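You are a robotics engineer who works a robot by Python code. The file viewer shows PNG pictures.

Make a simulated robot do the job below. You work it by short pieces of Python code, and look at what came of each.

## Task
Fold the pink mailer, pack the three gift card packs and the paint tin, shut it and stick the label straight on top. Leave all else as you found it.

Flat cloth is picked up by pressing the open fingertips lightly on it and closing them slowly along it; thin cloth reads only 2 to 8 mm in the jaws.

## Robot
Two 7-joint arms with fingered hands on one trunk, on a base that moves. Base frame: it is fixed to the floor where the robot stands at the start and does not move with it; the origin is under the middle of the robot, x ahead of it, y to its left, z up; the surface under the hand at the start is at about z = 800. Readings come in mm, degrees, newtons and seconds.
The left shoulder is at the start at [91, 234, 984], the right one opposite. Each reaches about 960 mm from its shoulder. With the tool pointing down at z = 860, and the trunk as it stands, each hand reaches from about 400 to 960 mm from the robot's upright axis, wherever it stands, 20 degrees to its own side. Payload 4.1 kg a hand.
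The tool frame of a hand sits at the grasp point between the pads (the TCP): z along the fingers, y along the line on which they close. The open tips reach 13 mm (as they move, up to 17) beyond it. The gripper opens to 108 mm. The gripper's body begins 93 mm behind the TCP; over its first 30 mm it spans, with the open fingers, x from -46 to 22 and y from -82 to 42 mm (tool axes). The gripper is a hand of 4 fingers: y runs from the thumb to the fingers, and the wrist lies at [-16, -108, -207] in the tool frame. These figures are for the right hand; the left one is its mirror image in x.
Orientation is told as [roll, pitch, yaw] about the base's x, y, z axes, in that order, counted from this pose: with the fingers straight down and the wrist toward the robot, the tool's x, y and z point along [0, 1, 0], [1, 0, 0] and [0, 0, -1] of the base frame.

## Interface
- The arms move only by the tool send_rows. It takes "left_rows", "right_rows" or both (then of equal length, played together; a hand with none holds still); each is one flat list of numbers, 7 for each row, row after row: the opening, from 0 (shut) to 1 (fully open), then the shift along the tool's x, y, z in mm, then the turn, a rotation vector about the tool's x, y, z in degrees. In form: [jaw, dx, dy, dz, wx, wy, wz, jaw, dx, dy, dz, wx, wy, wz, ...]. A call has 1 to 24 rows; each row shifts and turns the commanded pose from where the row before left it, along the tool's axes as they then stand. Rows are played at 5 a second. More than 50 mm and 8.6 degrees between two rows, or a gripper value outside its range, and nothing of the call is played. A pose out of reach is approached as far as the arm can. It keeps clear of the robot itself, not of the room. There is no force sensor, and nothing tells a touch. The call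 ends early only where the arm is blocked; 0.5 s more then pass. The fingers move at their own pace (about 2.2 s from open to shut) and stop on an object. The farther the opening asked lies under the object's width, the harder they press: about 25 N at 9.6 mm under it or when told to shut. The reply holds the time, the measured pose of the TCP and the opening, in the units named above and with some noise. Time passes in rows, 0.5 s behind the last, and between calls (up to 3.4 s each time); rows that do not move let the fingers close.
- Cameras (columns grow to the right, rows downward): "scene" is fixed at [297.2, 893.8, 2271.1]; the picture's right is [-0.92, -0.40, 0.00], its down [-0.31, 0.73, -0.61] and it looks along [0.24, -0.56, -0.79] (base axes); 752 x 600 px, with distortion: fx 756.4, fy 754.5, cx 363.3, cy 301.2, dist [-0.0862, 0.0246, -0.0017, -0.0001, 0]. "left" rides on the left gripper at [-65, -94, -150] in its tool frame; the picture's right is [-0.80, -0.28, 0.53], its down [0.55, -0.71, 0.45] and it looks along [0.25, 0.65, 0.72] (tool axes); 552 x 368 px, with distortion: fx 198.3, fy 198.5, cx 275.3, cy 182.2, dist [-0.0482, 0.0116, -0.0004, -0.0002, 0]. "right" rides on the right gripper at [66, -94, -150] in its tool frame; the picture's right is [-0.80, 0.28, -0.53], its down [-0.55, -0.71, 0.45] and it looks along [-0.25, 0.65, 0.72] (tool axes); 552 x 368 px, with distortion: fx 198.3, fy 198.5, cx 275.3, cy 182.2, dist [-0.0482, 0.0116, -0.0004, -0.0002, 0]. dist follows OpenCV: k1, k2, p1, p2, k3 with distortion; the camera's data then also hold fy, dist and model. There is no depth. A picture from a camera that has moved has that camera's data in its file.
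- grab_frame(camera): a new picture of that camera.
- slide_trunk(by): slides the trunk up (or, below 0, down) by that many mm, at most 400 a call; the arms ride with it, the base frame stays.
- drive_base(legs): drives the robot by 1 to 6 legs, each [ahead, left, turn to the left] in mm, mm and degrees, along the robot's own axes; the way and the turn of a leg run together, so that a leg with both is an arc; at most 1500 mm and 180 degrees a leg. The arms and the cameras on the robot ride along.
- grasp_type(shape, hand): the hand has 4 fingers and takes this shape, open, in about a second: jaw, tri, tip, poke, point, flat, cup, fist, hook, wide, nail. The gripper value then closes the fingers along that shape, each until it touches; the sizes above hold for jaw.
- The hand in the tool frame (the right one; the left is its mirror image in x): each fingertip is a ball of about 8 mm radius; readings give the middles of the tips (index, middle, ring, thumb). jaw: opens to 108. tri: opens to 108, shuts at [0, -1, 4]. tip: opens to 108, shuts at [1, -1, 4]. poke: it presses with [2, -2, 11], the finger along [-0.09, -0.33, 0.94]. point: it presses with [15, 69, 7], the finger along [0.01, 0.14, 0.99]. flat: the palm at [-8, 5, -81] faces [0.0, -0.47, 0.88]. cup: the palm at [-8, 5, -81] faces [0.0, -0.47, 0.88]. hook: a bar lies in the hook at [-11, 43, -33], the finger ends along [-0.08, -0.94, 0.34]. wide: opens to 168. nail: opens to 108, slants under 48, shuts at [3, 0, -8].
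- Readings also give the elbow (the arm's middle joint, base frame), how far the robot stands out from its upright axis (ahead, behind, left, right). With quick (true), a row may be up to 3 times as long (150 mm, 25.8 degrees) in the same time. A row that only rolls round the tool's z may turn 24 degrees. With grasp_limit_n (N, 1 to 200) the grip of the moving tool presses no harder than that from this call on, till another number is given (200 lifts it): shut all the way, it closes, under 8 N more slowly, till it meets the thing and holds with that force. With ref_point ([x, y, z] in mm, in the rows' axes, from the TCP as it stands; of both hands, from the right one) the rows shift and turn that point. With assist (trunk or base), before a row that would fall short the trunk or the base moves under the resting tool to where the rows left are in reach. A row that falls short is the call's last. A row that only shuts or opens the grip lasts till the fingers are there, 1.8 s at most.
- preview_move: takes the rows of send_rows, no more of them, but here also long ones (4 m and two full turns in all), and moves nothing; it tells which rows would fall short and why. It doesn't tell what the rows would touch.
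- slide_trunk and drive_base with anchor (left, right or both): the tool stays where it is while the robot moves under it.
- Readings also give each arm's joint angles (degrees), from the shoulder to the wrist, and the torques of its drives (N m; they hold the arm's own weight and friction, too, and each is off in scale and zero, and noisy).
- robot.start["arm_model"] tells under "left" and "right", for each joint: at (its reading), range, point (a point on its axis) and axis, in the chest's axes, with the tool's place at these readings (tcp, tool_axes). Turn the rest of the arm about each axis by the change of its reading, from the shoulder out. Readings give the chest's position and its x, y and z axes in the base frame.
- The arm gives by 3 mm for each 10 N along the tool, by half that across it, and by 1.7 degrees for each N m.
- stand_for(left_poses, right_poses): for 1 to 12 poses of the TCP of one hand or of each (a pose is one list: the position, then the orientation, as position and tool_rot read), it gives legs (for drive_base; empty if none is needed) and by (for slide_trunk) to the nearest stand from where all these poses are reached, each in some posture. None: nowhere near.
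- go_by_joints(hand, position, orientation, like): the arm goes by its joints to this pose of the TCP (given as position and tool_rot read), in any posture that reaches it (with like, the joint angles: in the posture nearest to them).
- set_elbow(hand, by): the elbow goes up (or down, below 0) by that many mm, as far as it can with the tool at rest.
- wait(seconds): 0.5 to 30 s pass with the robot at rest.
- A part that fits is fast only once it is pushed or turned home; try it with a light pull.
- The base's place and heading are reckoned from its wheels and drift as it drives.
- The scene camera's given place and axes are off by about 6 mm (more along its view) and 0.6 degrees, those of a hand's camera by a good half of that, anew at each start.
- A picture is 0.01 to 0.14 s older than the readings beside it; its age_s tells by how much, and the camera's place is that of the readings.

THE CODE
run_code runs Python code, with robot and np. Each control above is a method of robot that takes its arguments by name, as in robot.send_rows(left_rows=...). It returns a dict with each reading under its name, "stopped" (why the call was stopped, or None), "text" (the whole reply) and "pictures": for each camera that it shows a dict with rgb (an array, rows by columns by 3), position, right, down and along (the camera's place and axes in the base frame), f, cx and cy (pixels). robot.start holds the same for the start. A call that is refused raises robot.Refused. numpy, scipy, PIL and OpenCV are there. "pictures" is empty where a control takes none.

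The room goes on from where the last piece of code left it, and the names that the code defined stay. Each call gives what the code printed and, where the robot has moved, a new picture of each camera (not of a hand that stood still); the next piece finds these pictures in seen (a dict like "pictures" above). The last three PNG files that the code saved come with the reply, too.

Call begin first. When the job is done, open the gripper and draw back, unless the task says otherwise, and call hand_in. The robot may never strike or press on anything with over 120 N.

Request:
begin()

```text
The code runs in /workdir/runs/start0.
time: 0.0
left_position: [625.8, 93.4, 966.2]
left_tool_rot: [0.1, 0.1, 0.0]
left_gripper_width: 107.8
left_shape: jaw
left_fingertips: [[-9.0, 61.1, 3.3], [9.7, 61.5, 4.6], [27.1, 61.4, -0.2], [7.0, -60.4, 2.3]]
left_joint angles: [76.6, 39.8, -37.4, 117.4, 58.7, -115.5, 72.9]
left_joint torques: [22.1, 8.21, 7.9, 0.61, -1.19, 0.44, 0.08]
left_elbow: [446.1, 375.8, 966.0]
right_position: [524.7, -355.5, 989.1]
right_tool_rot: [0.0, 0.1, 0.1]
right_gripper_width: 107.6
right_shape: jaw
right_fingertips: [[9.6, 61.1, 4.7], [-10.5, 62.7, 4.2], [-27.9, 61.6, -0.4], [-7.1, -62.1, 1.7]]
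right_joint angles: [49.8, 68.7, 0.1, 131.4, 78.6, -114.6, 54.6]
right_joint torques: [13.95, 10.45, 6.94, -2.07, -1.26, 0.89, 0.05]
right_elbow: [290.0, -559.8, 938.2]
trunk travel left (down, up): [-475.0, 465.0]
robot x, y, heading: [-0.5, -2.0, -0.1]
stands out: [707.0, 289.0, 452.0, 646.0]
chest position: [3.6, 0.6, 967.9]
chest axes: [[1.0, 0.0, -0.004], [0.0, 1.0, 0.0011], [0.004, -0.0011, 1.0]]
at 0 s; pictures: scene, right, left
```

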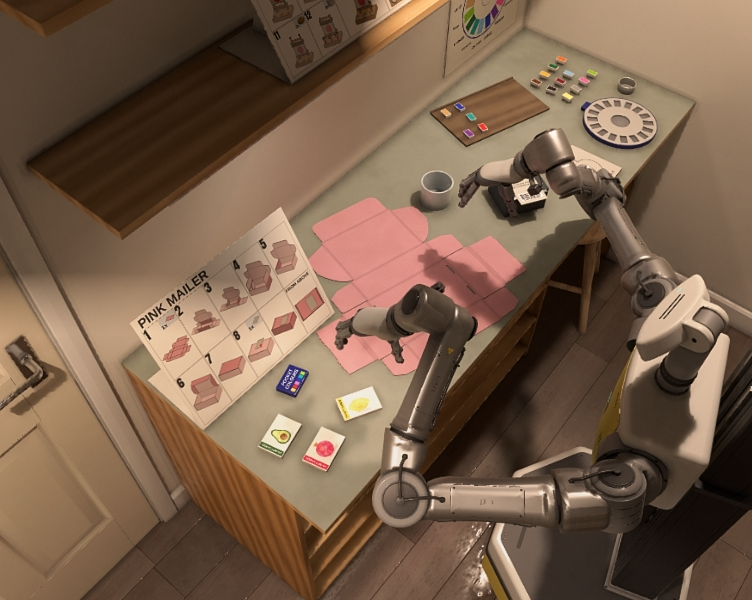

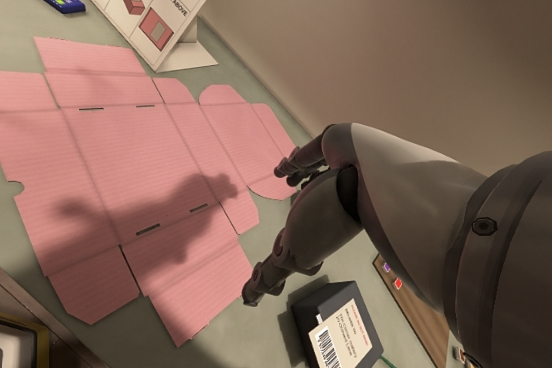

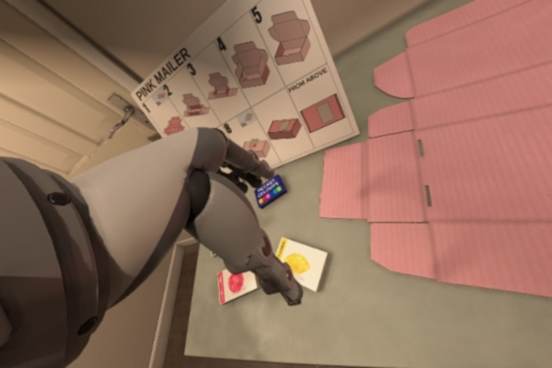

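```python
import numpy as np, cv2, os
from PIL import Image
print(os.getcwd())
st=robot.start
print(st.keys())
P=st['pictures']
for k,v in P.items():
    print(k,{a:(b if a!='rgb' else b.shape) for a,b in v.items()})
def save(img,name,scale=1,crop=None):
    if crop is not None:
        x0,y0,x1,y1=crop
        img=img[y0:y1,x0:x1]
    im=cv2.resize(img,None,fx=scale,fy=scale,interpolation=cv2.INTER_CUBIC) if scale!=1 else img
    Image.fromarray(im).save(name)
save(P['scene']['rgb'],'a.png',5,(120,195,350,440))
save(P['scene']['rgb'],'b.png',4,(290,150,570,400))
print(st['arm_model'])
print(st['text'])
```

```text
/workdir/runs/start0
dict_keys(['stopped', 'text', 'time', 'left_position', 'left_tool_rot', 'left_gripper_width', 'left_shape', 'left_fingertips', 'left_joint angles', 'left_joint torques', 'left_elbow', 'right_position', 'right_tool_rot', 'right_gripper_width', 'right_shape', 'right_fingertips', 'right_joint angles', 'right_joint torques', 'right_elbow', 'trunk travel left (down, up)', 'robot x, y, heading', 'stands out', 'chest position', 'chest axes', 'pictures', 'arm_model'])
scene {'position': array([ 297.2,  893.8, 2271.1]), 'right': array([-0.9185, -0.3953,  0.    ]), 'down': array([-0.314 ,  0.7297, -0.6074]), 'along': array([ 0.2401, -0.5579, -0.7944]), 'f': 756.4, 'cx': 363.3, 'cy': 301.2, 'fy': 754.5, 'dist': array([-0.0862,  0.0246, -0.0017, -0.0001,  0.    ]), 'model': 'radial', 'age_s': 0.021, 'rgb': (600, 752, 3)}
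right {'position': array([ 431.4, -289.2, 1139.7]), 'right': array([ 0.2845, -0.7974,  0.5322]), 'down': array([-0.7068, -0.5495, -0.4455]), 'along': array([ 0.6478, -0.2493, -0.7199]), 'f': 198.3, 'cx': 275.3, 'cy': 182.2, 'fy': 198.5, 'dist': array([-0.0482,  0.0116, -0.0004, -0.0002,  0.    ]), 'model': 'radial', 'age_s': 0.034, 'rgb': (368, 552, 3)}
left {'position': array([ 532. ,   27.7, 1114.4]), 'right': array([-0.2829, -0.7969, -0.5338]), 'down': array([-0.7062,  0.5497, -0.4462]), 'along': array([ 0.6491,  0.2507, -0.7182]), 'f': 198.3, 'cx': 275.3, 'cy': 182.2, 'fy': 198.5, 'dist': array([-0.0482,  0.0116, -0.0004, -0.0002,  0.    ]), 'model': 'radial', 'age_s': 0.042, 'rgb': (368, 552, 3)}
{'left': {'at': [76.65, 39.8, -37.4, 117.39, 58.71, -115.54, 72.86], 'range': [[-66.0, 170.0], [-23.0, 147.0], [-147.0, 147.0], [2.0, 144.0], [-164.0, 164.0], [-115.0, 115.0], [-172.0, 172.0]], 'point': [[66.1, 166.7, 0.4], [87.2, 235.4, 16.4], [190.4, 284.8, 6.4], [444.1, 376.5, -0.4], [469.9, 286.7, 58.1], [508.0, 112.5, 209.3], [541.4, 112.5, 165.6]], 'axis': [[0.0012, -0.9557, -0.2945], [0.2272, -0.2865, 0.9307], [-0.8985, -0.4302, 0.0869], [0.1603, -0.506, -0.8475], [0.0506, 0.8617, -0.5049], [-0.7591, -0.2954, -0.5802], [-0.6074, 0.0008, 0.7944]], 'slides': [False, False, False, False, False, False, False], 'tcp': [617.7, 96.1, 3.1], 'tool_axes': [[-0.0001, 1.0, -0.0011], [1.0, 0.0001, 0.0071], [0.0071, -0.0011, -1.0]]}, 'right': {'at': [49.78, 68.66, 0.12, 131.44, 78.64, -114.56, 54.63], 'range': [[-66.0, 170.0], [-23.0, 147.0], [-147.0, 147.0], [2.0, 144.0], [-164.0, 164.0], [-115.0, 115.0], [-172.0, 172.0]], 'point': [[66.1, -164.6, 0.7], [82.7, -235.9, 8.3], [137.4, -335.4, -9.0], [285.2, -560.5, -26.1], [327.4, -497.9, 54.2], [406.8, -368.9, 232.2], [440.2, -369.0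, 188.5]], 'axis': [[-0.0012, -0.955, 0.2965], [-0.6428, -0.2264, -0.7318], [0.4762, -0.8664, -0.1502], [-0.6014, -0.4455, 0.6632], [0.1658, 0.7424, 0.6491], [0.6478, -0.5783, 0.496], [0.6073, -0.001, -0.7944]], 'slides': [False, False, False, False, False, False, False], 'tcp': [516.5, -353.0, 26.0], 'tool_axes': [[0.0001, 1.0, -0.0012], [1.0, -0.0001, 0.0069], [0.0069, -0.0012, -1.0]]}}
time: 0.0
left_position: [625.8, 93.4, 966.2]
left_tool_rot: [0.1, 0.1, 0.0]
left_gripper_width: 107.8
left_shape: jaw
left_fingertips: [[-9.0, 61.1, 3.3], [9.7, 61.5, 4.6], [27.1, 61.4, -0.2], [7.0, -60.4, 2.3]]
left_joint angles: [76.6, 39.8, -37.4, 117.4, 58.7, -115.5, 72.9]
left_joint torques: [22.1, 8.21, 7.9, 0.61, -1.19, 0.44, 0.08]
left_elbow: [446.1, 375.8, 966.0]
right_position: [524.7, -355.5, 989.1]
right_tool_rot: [0.0, 0.1, 0.1]
right_gripper_width: 107.6
right_shape: jaw
right_fingertips: [[9.6, 61.1, 4.7], [-10.5, 62.7, 4.2], [-27.9, 61.6, -0.4], [-7.1, -62.1, 1.7]]
right_joint angles: [49.8, 68.7, 0.1, 131.4, 78.6, -114.6, 54.6]
right_joint torques: [13.95, 10.45, 6.94, -2.07, -1.26, 0.89, 0.05]
right_elbow: [290.0, -559.8, 938.2]
trunk travel left (down, up): [-475.0, 465.0]
robot x, y, heading: [-0.5, -2.0, -0.1]
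stands out: [707.0, 289.0, 452.0, 646.0]
chest position: [3.6, 0.6, 967.9]
chest axes: [[1.0, 0.0, -0.004], [0.0, 1.0, 0.0011], [0.004, -0.0011, 1.0]]
at 0 s; pictures: a.png, b.png
```

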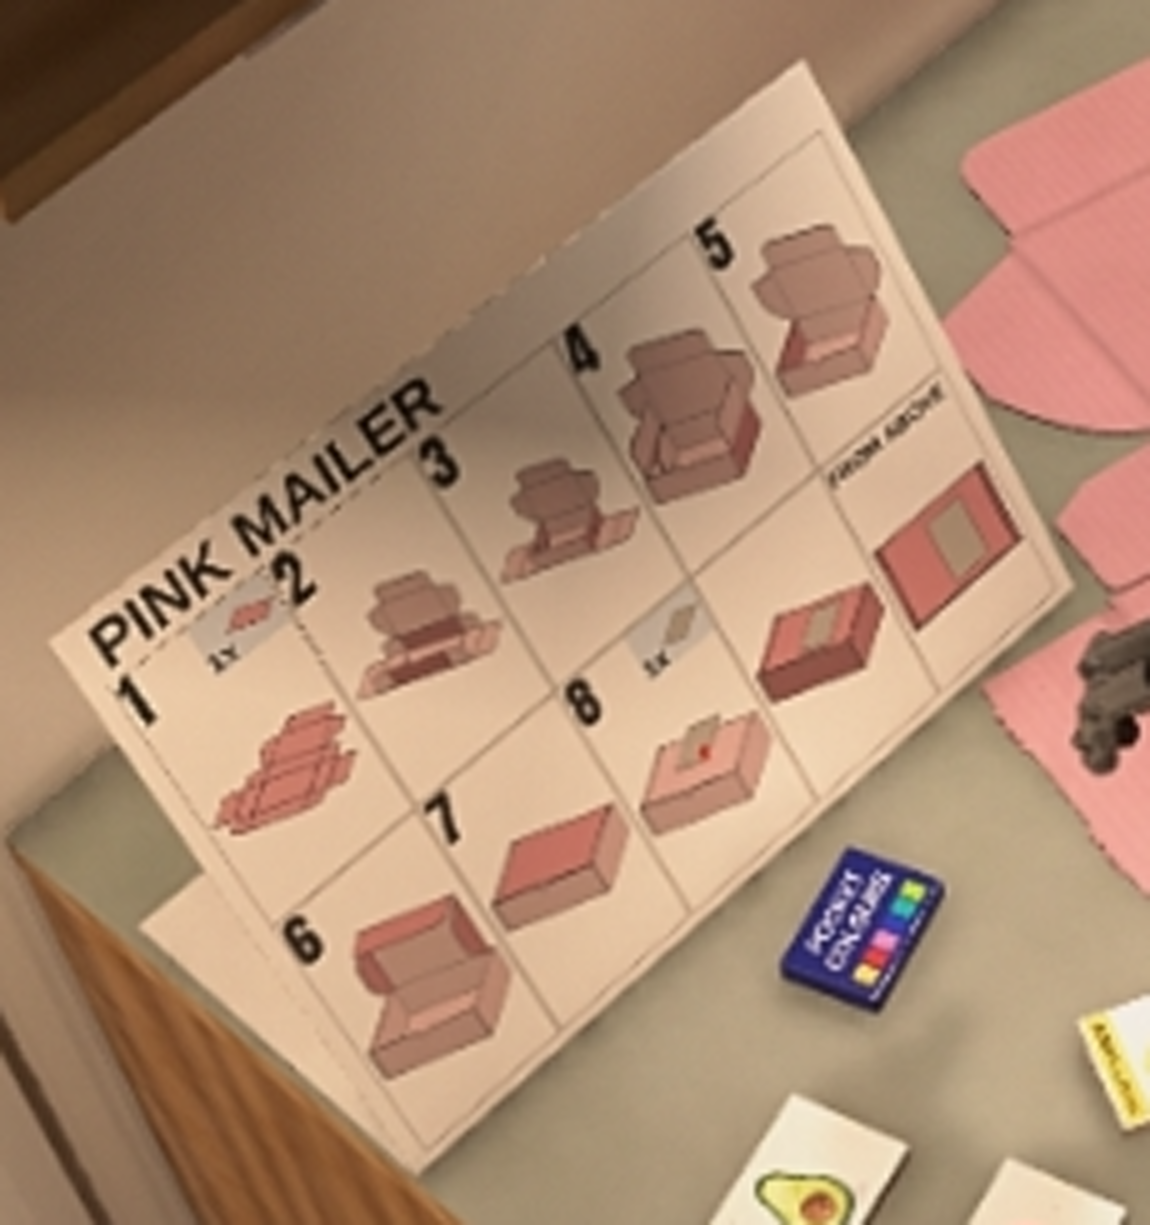

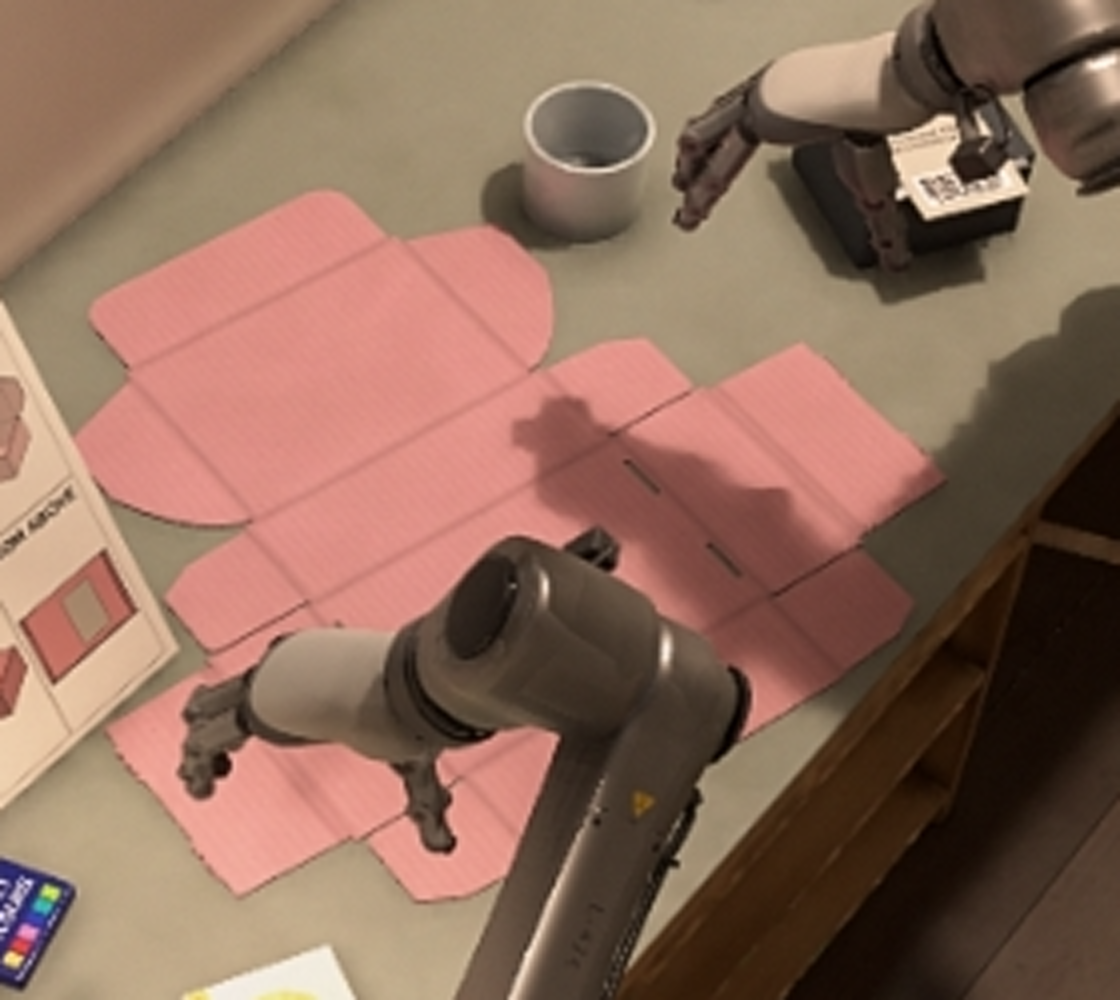

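```python
lib = r'''
import numpy as np, cv2, os, time
from PIL import Image, ImageDraw
from scipy.spatial.transform import Rotation as Rot
R0=np.array([[0,1,0],[1,0,0],[0,0,-1.]]).T
def rpy2R(rpy):
    return Rot.from_euler('xyz',rpy,degrees=True).as_matrix()@R0
def R2rpy(R):
    return Rot.from_matrix(R@R0.T).as_euler('xyz',degrees=True)
def unit(v):
    v=np.array(v,float); return v/np.linalg.norm(v)
def camK(c):
    return np.array([[c['f'],0,c['cx']],[0,c.get('fy',c['f']),c['cy']],[0,0,1.]])
def camR(c):
    return np.array([c['right'],c['down'],c['along']],float)
def proj(c,pts):
    pts=np.atleast_2d(np.array(pts,float))
    q=(pts-c['position'])@camR(c).T
    z=q[:,2]; x=q[:,0]/z; y=q[:,1]/z
    k1,k2,p1,p2,k3=c['dist']
    r2=x*x+y*y
    f=1+k1*r2+k2*r2*r2+k3*r2**3
    xd=x*f+2*p1*x*y+p2*(r2+2*x*x); yd=y*f+p1*(r2+2*y*y)+2*p2*x*y
    uv=np.stack([c['f']*xd+c['cx'],c['fy']*yd+c['cy']],1)
    uv[(z<=1)|(r2>6)]=-1e4
    return uv
def ray(c,uv):
    uv=np.atleast_2d(np.array(uv,float))
    n=cv2.undistortPointsIter(uv.reshape(-1,1,2),camK(c),np.array(c['dist'],float),None,None,(cv2.TERM_CRITERIA_COUNT|cv2.TERM_CRITERIA_EPS,50,1e-9)).reshape(-1,2)
    d=np.c_[n,np.ones(len(n))]@camR(c)
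    return d/np.linalg.norm(d,axis=1,keepdims=True)
def unproj(c,uv,z=800):
    d=ray(c,uv)
    t=(z-c['position'][2])/d[:,2]
    return c['position']+d*t[:,None]
def triang(obs):
    A=np.zeros((3,3));b=np.zeros(3)
    L=[]
    for c,uv in obs:
        d=ray(c,uv)[0]; M=np.eye(3)-np.outer(d,d)
        A+=M;b+=M@c['position'];L.append((M,c['position']))
    p=np.linalg.solve(A,b)
    return p,[round(float(np.linalg.norm(M@(p-o))),1) for M,o in L]
def save(img,name,scale=1,crop=None):
    if crop is not None:
        x0,y0,x1,y1=crop
        img=img[y0:y1,x0:x1]
    im=cv2.resize(img,None,fx=scale,fy=scale,interpolation=cv2.INTER_CUBIC) if scale!=1 else img
    Image.fromarray(im).save(name)
def ortho(c,xr=(330,1030),yr=(-600,500),z=800,s=1.2,grid=50,name=None):
    H=int((xr[1]-xr[0])*s);W=int((yr[1]-yr[0])*s)
    X=xr[1]-(np.arange(H)+.5)/s; Y=yr[1]-(np.arange(W)+.5)/s
    XX,YY=np.meshgrid(X,Y,indexing='ij')
    uv=proj(c,np.c_[XX.ravel(),YY.ravel(),np.full(H*W,z)]).astype(np.float32)
    im=cv2.remap(c['rgb'],uv[:,0].reshape(H,W),uv[:,1].reshape(H,W),cv2.INTER_CUBIC)
    if grid:
        ov=im.copy()
        for x in range(int(np.ceil(xr[0]/grid))*grid,int(xr[1])+1,grid):
            r=int((xr[1]-x)*s); cv2.line(ov,(0,r),(W,r),(0,255,255),1); cv2.putText(im,str(x),(2,r-2),0,.4,(255,255,0),1);cv2.putText(ov,str(x),(2,r-2),0,.4,(255,255,0),1)
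        for y in range(int(np.ceil(yr[0]/grid))*grid,int(yr[1])+1,grid):
            cc=int((yr[1]-y)*s); cv2.line(ov,(cc,0),(cc,H),(0,255,255),1); cv2.putText(im,str(y),(cc+2,10),0,.4,(255,255,0),1);cv2.putText(ov,str(y),(cc+2,10),0,.4,(255,255,0),1)
        im=cv2.addWeighted(im,.75,ov,.25,0)
    if name: Image.fromarray(im).save(name)
    return im
'''
open('lib.py','w').write(lib)
exec(lib)
np.set_printoptions(precision=1,suppress=True,linewidth=160)
P0=robot.start['pictures']
ortho(P0['scene'],xr=(300,1100),yr=(-650,600),s=1.1,name='a.png')
ortho(P0['right'],xr=(300,1100),yr=(-650,600),s=1.1,name='b.png')
ortho(P0['left'],xr=(300,1100),yr=(-650,600),s=1.1,name='c.png')
import time
```

```text
at 0 s; pictures: a.png, b.png, c.png
```

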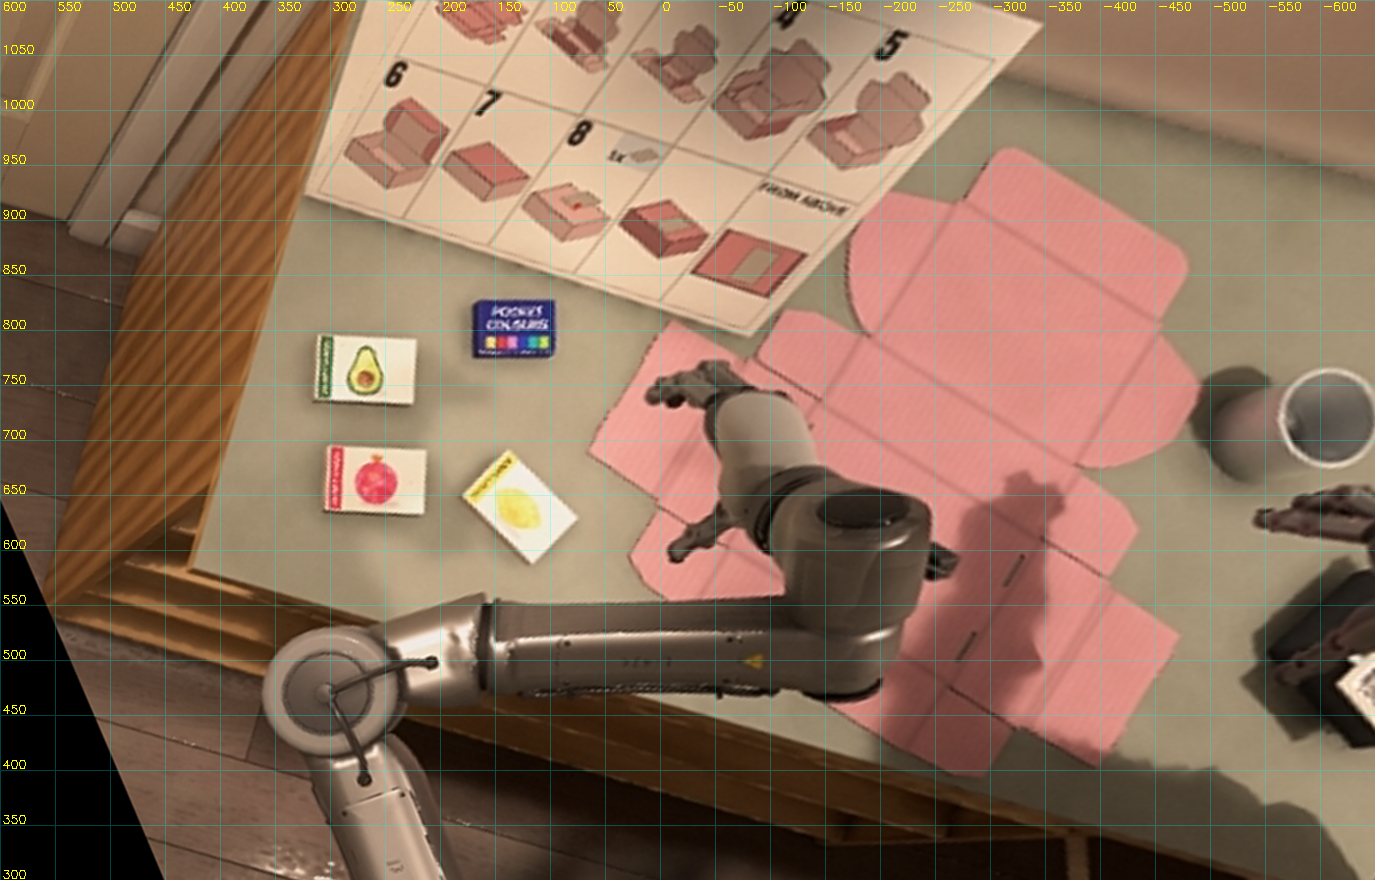

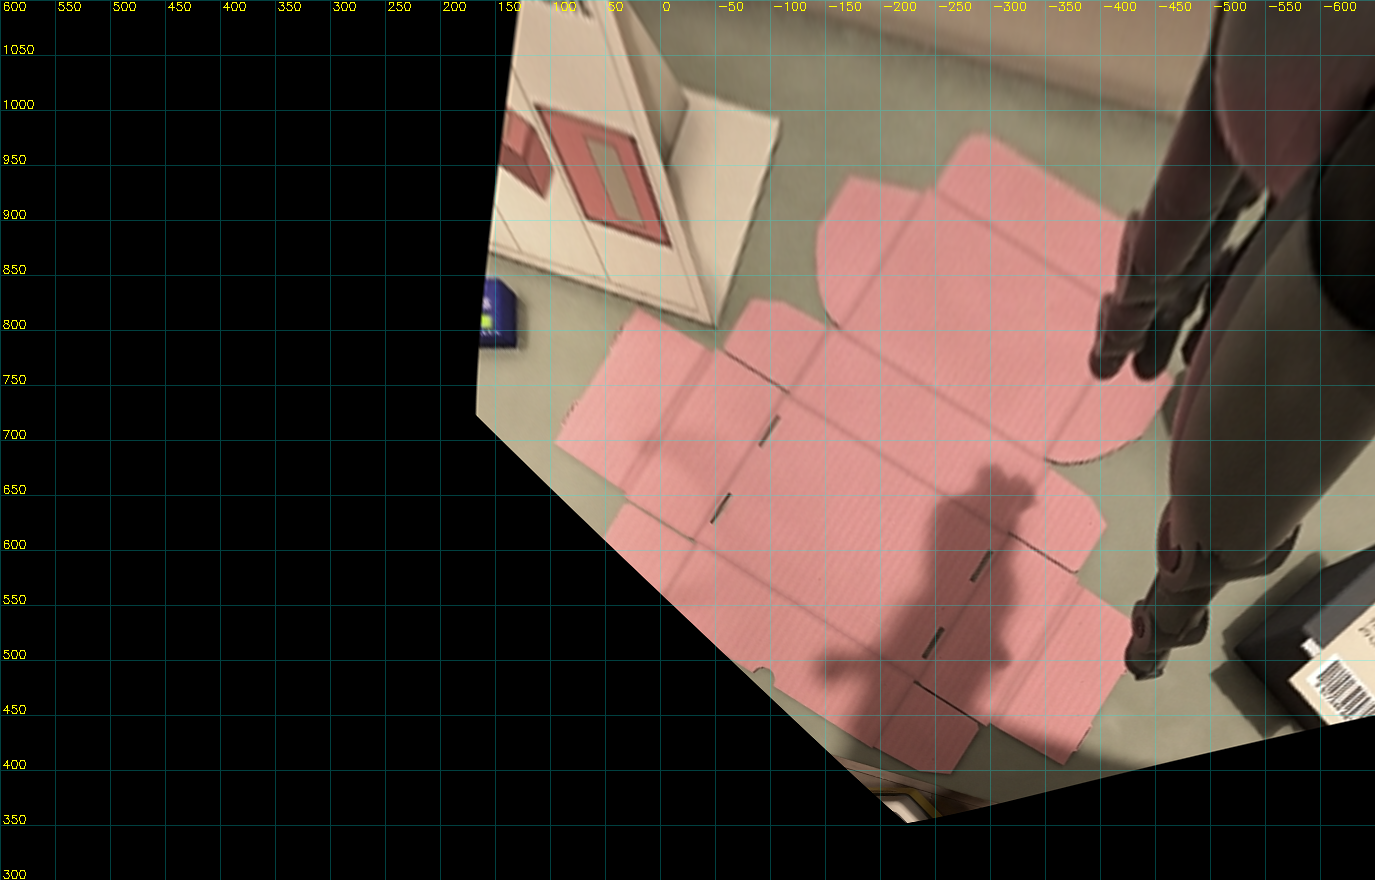

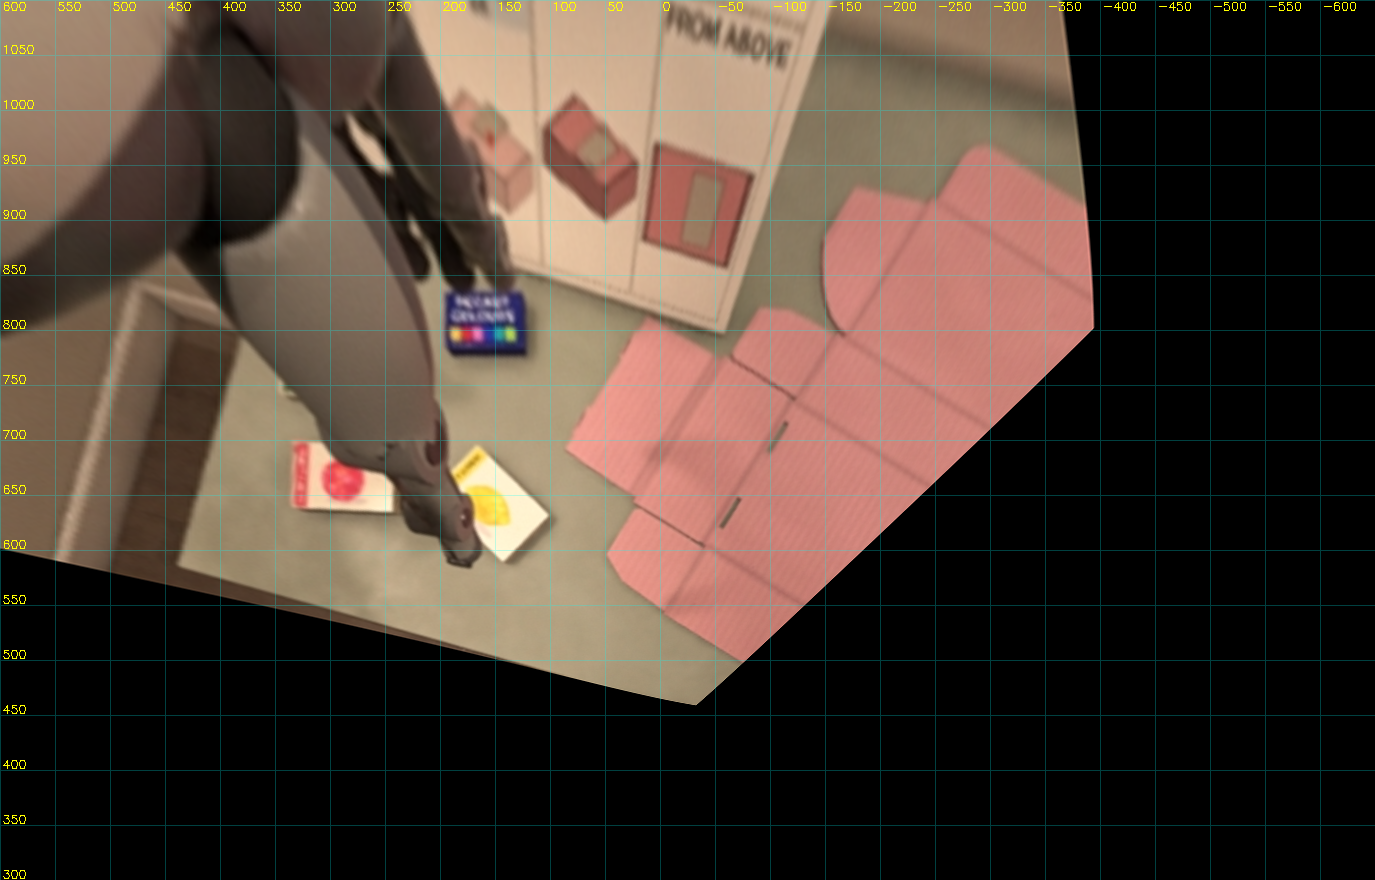

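```python
lib2 = r'''
import pickle
def meas(r,h):
    return np.array(r[h+'_position'],float), rpy2R(r[h+'_tool_rot'])
class S: pass
if 'G' not in globals():
    G=S(); G.last=robot.start; G.cmd={h:meas(robot.start,h) for h in ('left','right')}; G.jaw={'left':1.,'right':1.}; G.frames=[]
def resync(r,hands=('left','right')):
    G.last=r
    for h in hands: G.cmd[h]=meas(r,h)
def show(r=None,hands=('left','right')):
    r=r or G.last
    for h in hands:
        p,R=meas(r,h); pc,Rc=G.cmd[h]
        print(h[0].upper(),'p',p,'rpy',np.array(r[h+'_tool_rot']),'w',r[h+'_gripper_width'],r[h+'_shape'],'err',p-pc,np.degrees(Rot.from_matrix(R@Rc.T).as_rotvec()),'q',np.round(r[h+'_joint angles']).astype(int))
    if r['stopped']: print('STOPPED',r['stopped'])
def interp(a,b,t):
    return a[0]+(b[0]-a[0])*t, a[1]@Rot.from_rotvec(Rot.from_matrix(a[1].T@b[1]).as_rotvec()*t).as_matrix()
def nsteps(a,b,v,w):
    return int(max(1,np.ceil(np.linalg.norm(b[0]-a[0])/v-1e-6),np.ceil(np.degrees(Rot.from_matrix(a[1].T@b[1]).magnitude())/w-1e-6)))
def mkrows(start,poses,jaws):
    rows=[];p,R=start
    for (q,Q),j in zip(poses,jaws):
        rows.append([float(j)]+list(map(float,R.T@(q-p)))+list(map(float,np.degrees(Rot.from_matrix(R.T@Q).as_rotvec()))))
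        p,R=q,Q
    return rows
def play(L=None,Rr=None,jl=None,jr=None,quiet=False,**kw):
    # L,Rr: lists of absolute poses, one per row
    seq={'left':L,'right':Rr}; jw={'left':jl,'right':jr}
    hs=[h for h in seq if seq[h] is not None]
    n=max(len(seq[h]) for h in hs)
    for h in hs:
        seq[h]=list(seq[h])+[seq[h][-1]]*(n-len(seq[h]))
        j=jw[h] if jw[h] is not None else G.jaw[h]
        j=[j]*n if np.isscalar(j) else list(j)+[j[-1]]*(n-len(j))
        jw[h]=j
    for i in range(0,n,24):
        a={h+'_rows':sum(mkrows(G.cmd[h],seq[h][i:i+24],jw[h][i:i+24]),[]) for h in hs}
        r=robot.send_rows(**a,**kw); G.last=r
        for h in hs:
            G.cmd[h]=seq[h][i:i+24][-1]; G.jaw[h]=jw[h][i:i+24][-1]
        extra=[l for l in r['text'].split('\n') if not any(l.startswith(k) for k in ('time','left_','right_','trunk travel','robot x','stands out','chest','at '))]
        if extra: print('NOTE',extra)
        if r['stopped']:
            show(r,hs); resync(r,hs); raise RuntimeError('stopped: '+str(r['stopped']))
    if not quiet: show(r,hs)
    return r
def path(start,wps,v=30,w=7):
    out=[];a=start
    for b in wps:
        b=(np.array(b[0],float),b[1] if b[1] is not None else a[1])
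        n=nsteps(a,b,v,w)
        out+=[interp(a,b,(i+1)/n) for i in range(n)]
        a=b
    return out
def move(L=None,Rr=None,v=30,w=7,jl=None,jr=None,**kw):
    # L,Rr: waypoint or list of waypoints (p,R)
    f=lambda x:[x] if isinstance(x,tuple) else x
    return play(None if L is None else path(G.cmd['left'],f(L),v,w),None if Rr is None else path(G.cmd['right'],f(Rr),v,w),jl,jr,**kw)
def mv(h,wps,j=None,**kw):
    return move(L=wps,jl=j,**kw) if h=='left' else move(Rr=wps,jr=j,**kw)
def pl(h,seq,j=None,**kw):
    return play(L=seq,jl=j,**kw) if h=='left' else play(Rr=seq,jr=j,**kw)
def grip(h,j,n=1,**kw):
    return pl(h,[G.cmd[h]]*n,j,**kw)
def prev(h,wps):
    wps=[wps] if isinstance(wps,tuple) else wps
    rows=sum(mkrows(G.cmd[h],[(np.array(a,float),b) for a,b in wps],[G.jaw[h]]*len(wps)),[])
    r=robot.preview_move(**{h+'_rows':rows}); return r['text']
def grab(cam,keep=True):
    c=robot.grab_frame(camera=cam)['pictures'][cam]
    c=dict(c); c['cam']=cam
    if keep: G.frames.append(c)
    return c
def shape(h,s):
    r=robot.grasp_type(shape=s,hand=h); G.last=r; G.jaw[h]=1.
    return r
def tips(h,r=None):
    r=r or G.last; p,R=meas(r,h)
    return p+np.array(r[h+'_fingertips'])@R.T
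'''
open('lib2.py','w').write(lib2)
exec(lib2)
r=robot.slide_trunk(by=200); print(r['text']); resync(r)
r=robot.grab_frame(camera='left'); print(r.keys()); print(r['text'])
for i in range(4):
    r=robot.wait(seconds=0.5); show(r)
```

```text
time: 3.1
left_position: [626.3, 94.4, 1164.4]
left_tool_rot: [0.1, 0.1, 0.0]
left_gripper_width: 107.8
left_shape: jaw
left_fingertips: [[-9.0, 61.1, 3.3], [9.7, 61.5, 4.6], [27.1, 61.4, -0.2], [7.0, -60.4, 2.3]]
left_joint angles: [77.0, 39.9, -37.4, 117.3, 59.1, -115.7, 72.9]
left_joint torques: [22.54, 7.57, 8.5, 0.46, -1.04, 0.39, 0.01]
left_elbow: [449.0, 379.4, 1168.8]
right_position: [525.8, -355.7, 1187.3]
right_tool_rot: [0.0, 0.2, 0.1]
right_gripper_width: 107.6
right_shape: jaw
right_fingertips: [[9.6, 61.1, 4.7], [-10.5, 62.7, 4.2], [-27.9, 61.6, -0.4], [-7.1, -62.1, 1.7]]
right_joint angles: [50.1, 68.8, 0.1, 131.2, 79.0, -114.7, 54.7]
right_joint torques: [14.11, 10.83, 7.2, -1.81, -1.19, 0.8, 0.08]
right_elbow: [290.0, -559.5, 1139.2]
trunk travel left (down, up): [-675.0, 265.0]
robot x, y, heading: [-0.5, -2.0, -0.1]
stands out: [708.0, 289.0, 452.0, 647.0]
chest position: [4.8, -0.9, 1165.6]
chest axes: [[1.0, 0.0, -0.0044], [0.0, 1.0, 0.001], [0.0044, -0.001, 1.0]]
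dict_keys(['stopped', 'text', 'taken', 'pictures'])
taken
L p [ 625.9   94.2 1164.8] rpy [0.1 0.1 0. ] w 107.8 jaw err [-0.4 -0.2  0.4] [0. 0. 0.] q [  77   40  -37  117   59 -116   73]
R p [ 525.5 -355.8 1187.6] rpy [0.  0.1 0.1] w 107.6 jaw err [-0.3 -0.1  0.3] [ 0.  -0.1  0. ] q [  50   69    0  131   79 -115   55]
L p [ 625.1   93.3 1165.7] rpy [0.1 0.1 0. ] w 107.8 jaw err [-1.2 -1.1  1.3] [0. 0. 0.] q [  77   40  -37  117   59 -116   73]
R p [ 525.4 -355.7 1187.8] rpy [0.  0.1 0.1] w 107.6 jaw err [-0.4  0.   0.5] [ 0.  -0.1  0. ] q [  50   69    0  131   79 -115   55]
L p [ 625.1   93.3 1165.7] rpy [0.1 0.1 0. ] w 107.8 jaw err [-1.2 -1.1  1.3] [0. 0. 0.] q [  77   40  -37  117   59 -116   73]
R p [ 525.3 -355.7 1187.8] rpy [0.  0.1 0.1] w 107.6 jaw err [-0.5  0.   0.5] [ 0.  -0.1  0. ] q [  50   69    0  131   79 -115   55]
L p [ 625.1   93.3 1165.8] rpy [0.1 0.1 0. ] w 107.8 jaw err [-1.2 -1.1  1.4] [0. 0. 0.] q [  77   40  -37  117   59 -116   73]
R p [ 525.4 -354.4 1188.3] rpy [0.  0.1 0.1] w 107.6 jaw err [-0.4  1.3  1. ] [ 0.  -0.1  0. ] q [  50   69    0  131   79 -115   55]
at 5 s; pictures: scene, right, left
```

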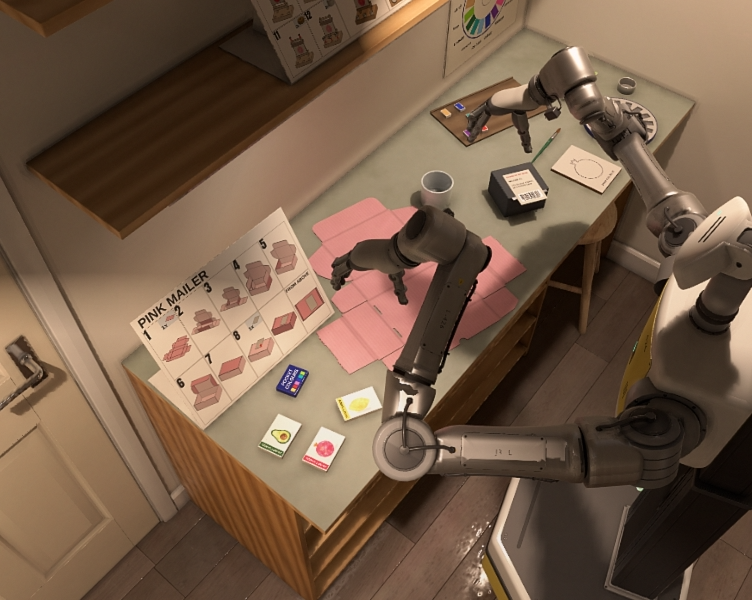

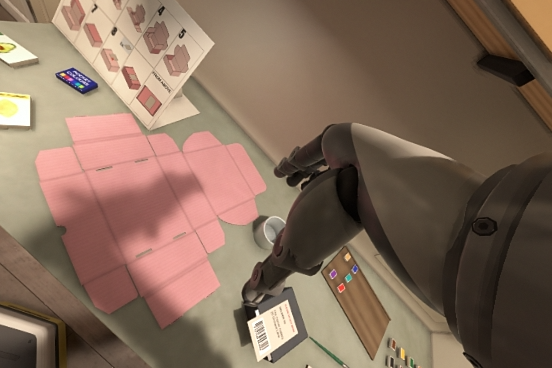

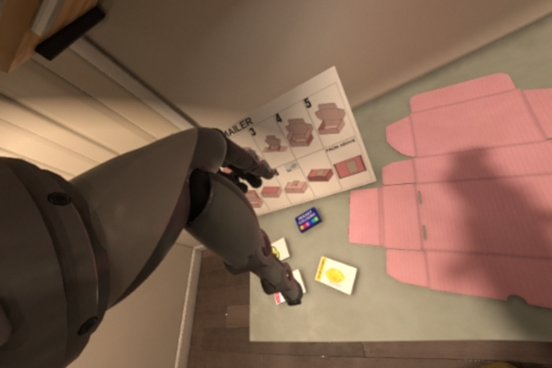

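```python
lib3 = r'''
AM=robot.start['arm_model']
def fk(h,q):
    m=AM[h]; T=np.eye(4); pts=[]; axs=[]
    for i in range(7):
        a=unit(m['axis'][i]); p=np.array(m['point'][i])
        pts.append(T[:3,:3]@p+T[:3,3]); axs.append(T[:3,:3]@a)
        Ri=Rot.from_rotvec(a*np.radians(q[i]-m['at'][i])).as_matrix()
        Ti=np.eye(4); Ti[:3,:3]=Ri; Ti[:3,3]=p-Ri@p
        T=T@Ti
    return T[:3,:3]@np.array(m['tcp'])+T[:3,3], T[:3,:3]@np.array(m['tool_axes']).T, np.array(pts), np.array(axs)
def chest(r=None):
    r=r or G.last
    return np.array(r['chest position']), np.array(r['chest axes']).T
def fkw(h,q,ch=None):
    c,C=ch or chest(); p,R,pts,axs=fk(h,q)
    return c+C@p, C@R, c+pts@C.T, axs@C.T
CAMT={'left':(np.array([-65,-94,-150.]),np.array([[-0.80,-0.28,0.53],[0.55,-0.71,0.45],[0.25,0.65,0.72]])),
      'right':(np.array([66,-94,-150.]),np.array([[-0.80,0.28,-0.53],[-0.55,-0.71,0.45],[-0.25,0.65,0.72]]))}
'''
open('lib3.py','w').write(lib3)
exec(lib3)
resync(G.last)
for h in ('left','right'):
    p,R,pts,axs=fkw(h,G.last[h+'_joint angles']); print(h,p,R2rpy(R),G.last[h+'_position']); print(pts)
# shelf front edge estimate
c=seen['scene']; cl=seen['left']; cr=seen['right']
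for z in (1200,1300,1400,1500): print(z,unproj(c,[[124,230],[27,163],[440,0]],z).tolist())
print(prev('left',(np.array([700,230,1000.]),rpy2R([0,-15,25]))))
```

```text
left [ 621.9   95.4 1168.4] [ 0.1 -0.1 -0. ] [626.3, 94.4, 1164.4]
[[  70.9  165.8 1165.9]
 [  92.1  234.4 1182. ]
 [ 195.3  283.8 1172.2]
 [ 449.1  375.5 1166.1]
 [ 474.9  285.7 1224.5]
 [ 513.3  111.2 1375.3]
 [ 546.5  111.3 1331.4]]
right [ 521.1 -354.3 1190.9] [ 0.  -0.  -0.1] [525.8, -355.7, 1187.3]
[[  70.9 -165.5 1165.8]
 [  87.6 -236.8 1173.4]
 [ 142.3 -336.3 1156.2]
 [ 290.1 -561.4 1139.5]
 [ 332.6 -499.1 1219.9]
 [ 412.8 -370.5 1397.8]
 [ 445.9 -370.5 1353.9]]
1200 [[1115.9330973058156, 165.28138597370935, 1200.0], [1420.7104713004028, 84.58750541401935, 1200.0], [829.1487341851732, -849.4195119670878, 1200.0]]
1300 [[1039.4945670746686, 233.29731483434716, 1300.0], [1315.8173267480358, 160.1371734735825, 1300.0], [779.4849554357404, -686.6691140614685, 1300.0]]
1400 [[963.0560368435215, 301.31324369498475, 1400.0], [1210.924182195669, 235.68684153314553, 1400.0], [729.8211766863078, -523.9187161558491, 1400.0]]
1500 [[886.6175066123744, 369.32917255562256, 1500.0], [1106.0310376433017, 311.23650959270867, 1500.0], [680.1573979368752, -361.16831825022996, 1500.0]]
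every row is in reach
left fingertips at the last pose, as now bent (base frame): [[756.0, 248.0, 1014.0], [749.0, 265.0, 1015.0], [741.0, 281.0, 1018.0], [643.0, 212.0, 985.0]]
at 5 s; pictures: scene
```

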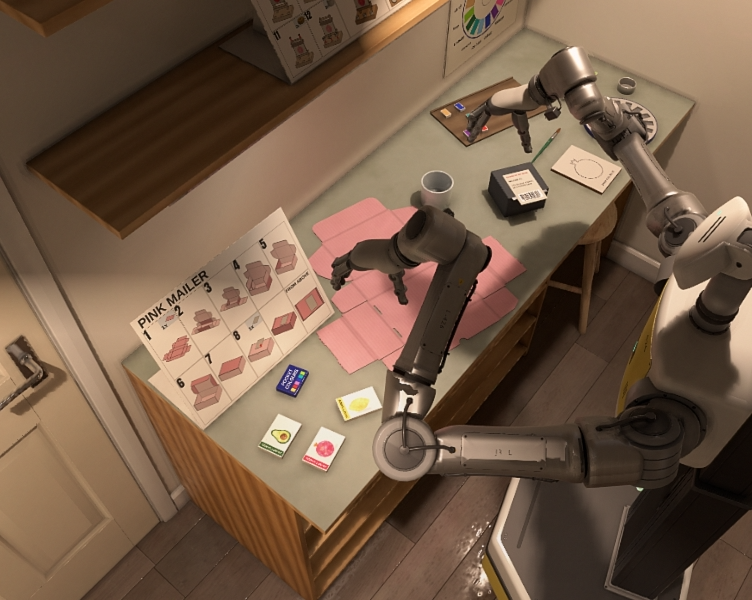

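```python
mv('left',(np.array([770,270,985.]),rpy2R([0,-15,10])))
c=grab('left'); save(c['rgb'],'a.png',3,(180,0,552,330))
```

```text
NOTE ["left joints allow a turn about the tool's z of: [210.0, -110.0]"]
L p [767.7 269.2 988.9] rpy [  0.1 -15.2   9.9] w 107.8 jaw err [-2.3 -0.8  3.9] [ 0.1 -0.2 -0.1] q [ 56  55 -52 105  28 -75  71]
at 8 s; pictures: scene, left, a.png
```

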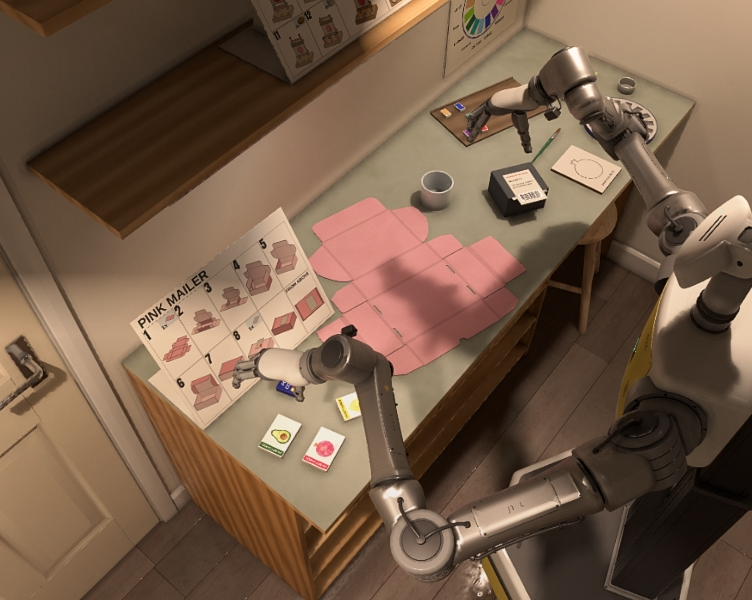

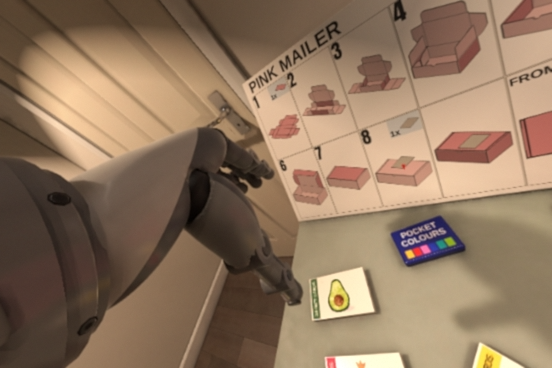

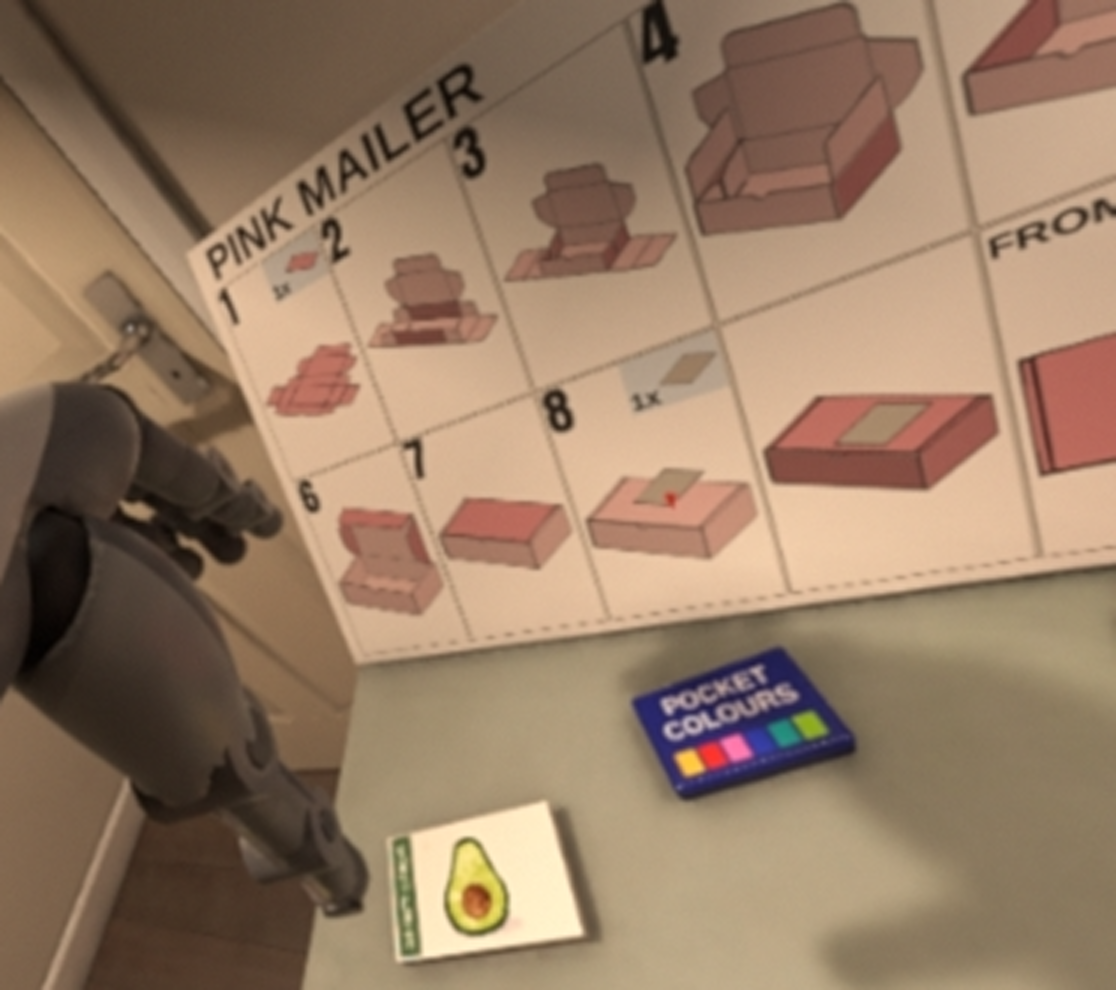

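```python
G.last=robot.wait(seconds=0.5); show()
c1=grab('left')
mv('left',(np.array([770,170,1000.]),rpy2R([0,-30,5])))
G.last=robot.wait(seconds=0.5); show()
c2=grab('left'); save(c2['rgb'],'a.png',3,(180,0,552,330))
```

```text
L p [767.8 269.1 988.8] rpy [  0.1 -15.2   9.9] w 107.8 jaw err [-2.2 -0.9  3.8] [ 0.1 -0.2 -0.1] q [ 56  55 -52 105  28 -75  70]
R p [ 525.5 -355.  1189. ] rpy [0.  0.1 0.1] w 107.6 jaw err [-0.3  0.7  1.7] [ 0.  -0.1  0. ] q [  50   69    0  132   79 -114   55]
NOTE ["left joints allow a turn about the tool's z of: [70.0, -170.0]"]
L p [ 768.4  168.6 1002.6] rpy [ -0.2 -29.9   5. ] w 107.8 jaw err [-1.6 -1.4  2.6] [-0.2  0.1 -0.1] q [ 56  46 -57 108   7 -75  78]
L p [ 768.7  168.3 1002.7] rpy [ -0.2 -29.9   5. ] w 107.8 jaw err [-1.3 -1.7  2.7] [-0.2  0.1 -0.1] q [ 56  46 -57 107   7 -75  78]
R p [ 525.4 -355.4 1188.9] rpy [0.  0.1 0.1] w 107.6 jaw err [-0.4  0.3  1.6] [ 0.  -0.1  0. ] q [  50   69    0  131   79 -114   55]
at 11 s; pictures: scene, left, a.png
```

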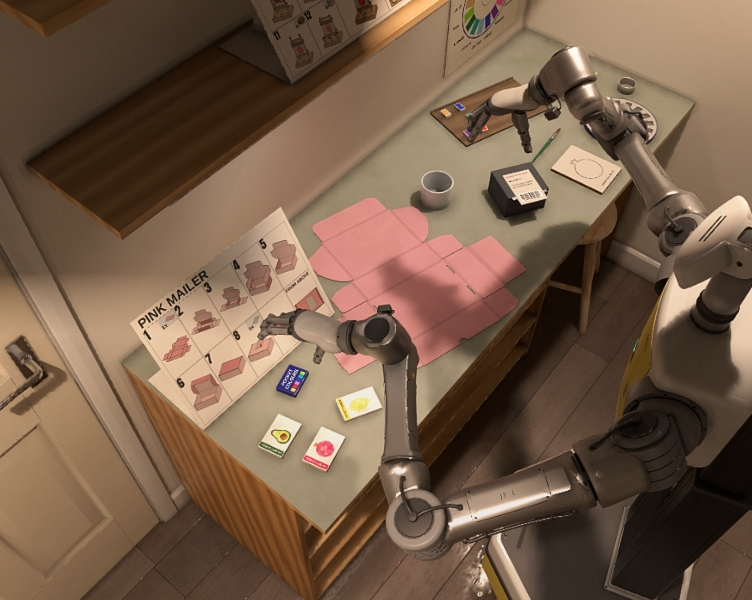

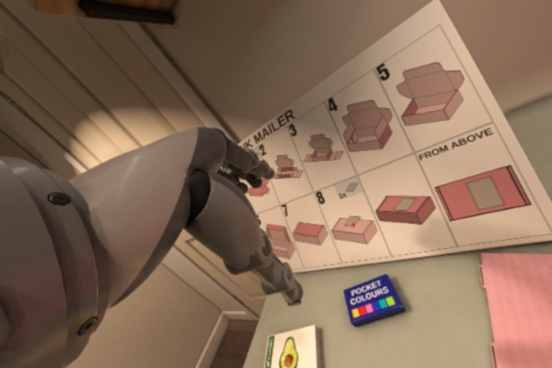

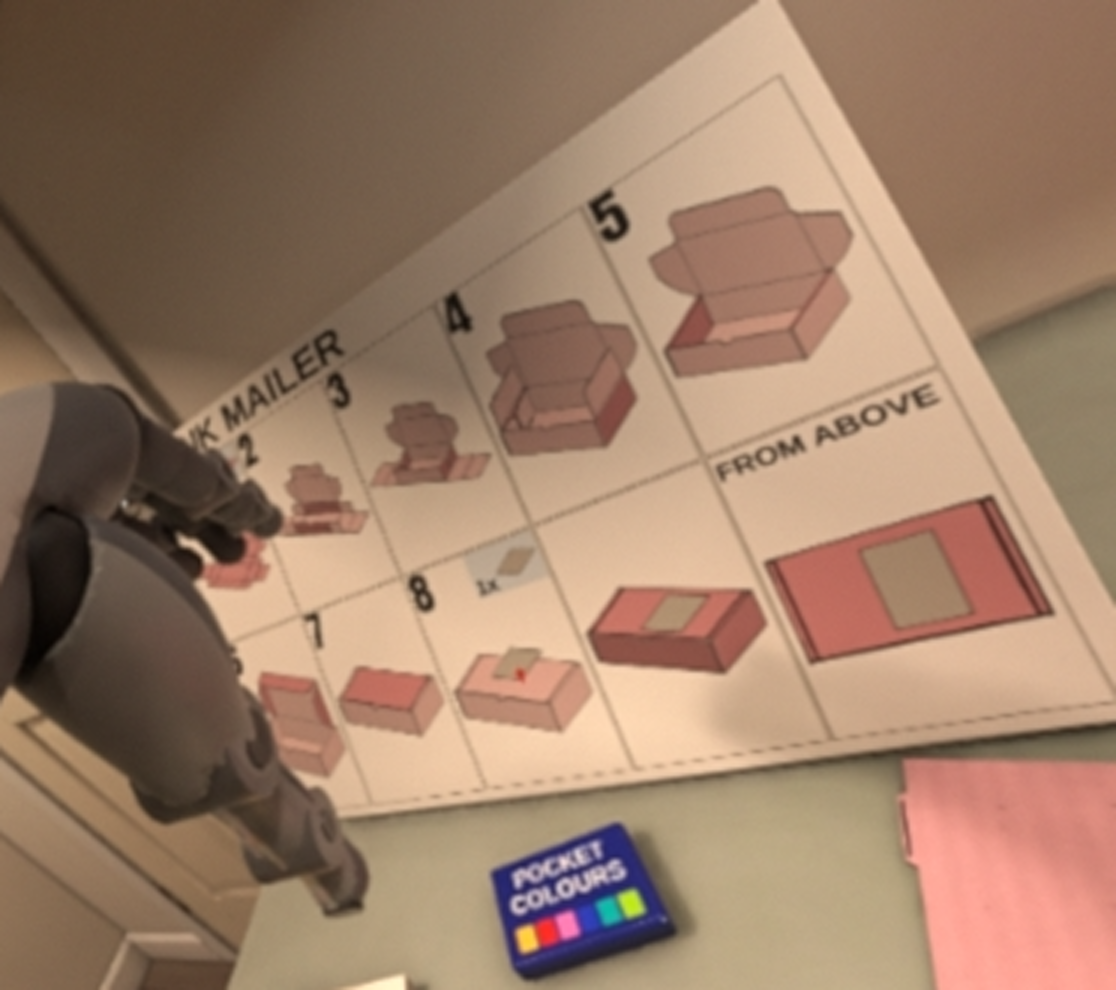

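```python
resync(G.last)
cal=[]
def snap(h):
    G.last=robot.wait(seconds=0.5)
    c=grab(h); c['tool']=meas(G.last,h); return c
for p,rpy in [([640,60,1050],[0,0,-20]),([600,0,930],[0,10,-30]),([700,-60,950],[0,0,-30]),([620,100,950],[15,10,-50])]:
    print(prev('left',(np.array(p,float),rpy2R(rpy)))[:200])
for p,rpy in [([560,-330,1050],[0,0,-30]),([540,-330,930],[0,10,-30]),([700,-400,980],[0,0,-30]),([560,-280,950],[-15,10,0])]:
    print(prev('right',(np.array(p,float),rpy2R(rpy)))[:200])
```

```text
every row is in reach
left fingertips at the last pose, as now bent (base frame): [[694.0, 32.0, 1045.0], [702.0, 50.0, 1045.0], [708.0, 67.0, 1049.0], [585.0, 89.0, 1047.0]]
every row is in reach
left fingertips at the last pose, as now bent (base frame): [[648.0, -36.0, 914.0], [658.0, -20.0, 914.0], [668.0, -4.0, 918.0], [552.0, 38.0, 937.0]]
every row is in reach
left fingertips at the last pose, as now bent (base frame): [[749.0, -96.0, 945.0], [759.0, -80.0, 945.0], [768.0, -65.0, 949.0], [651.0, -22.0, 947.0]]
every row is in reach
left fingertips at the last pose, as now bent (base frame): [[653.0, 52.0, 932.0], [668.0, 62.0, 937.0], [681.0, 72.0, 946.0], [587.0, 152.0, 959.0]]
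every row is in reach
right fingertips at the last pose, as now bent (base frame): [[616.0, -352.0, 1047.0], [607.0, -369.0, 1047.0], [598.0, -384.0, 1051.0], [502.0, -304.0, 1049.0]]
every row is in reach
right fingertips at the last pose, as now bent (base frame): [[594.0, -351.0, 917.0], [586.0, -368.0, 916.0], [577.0, -384.0, 920.0], [483.0, -304.0, 940.0]]
every row is in reach
right fingertips at the last pose, as now bent (base frame): [[756.0, -422.0, 977.0], [747.0, -439.0, 977.0], [738.0, -454.0, 981.0], [642.0, -375.0, 979.0]]
every row is in reach
right fingertips at the last pose, as now bent (base frame): [[617.0, -271.0, 935.0], [619.0, -290.0, 939.0], [621.0, -306.0, 948.0], [498.0, -286.0, 962.0]]
at 11 s; pictures: scene
```

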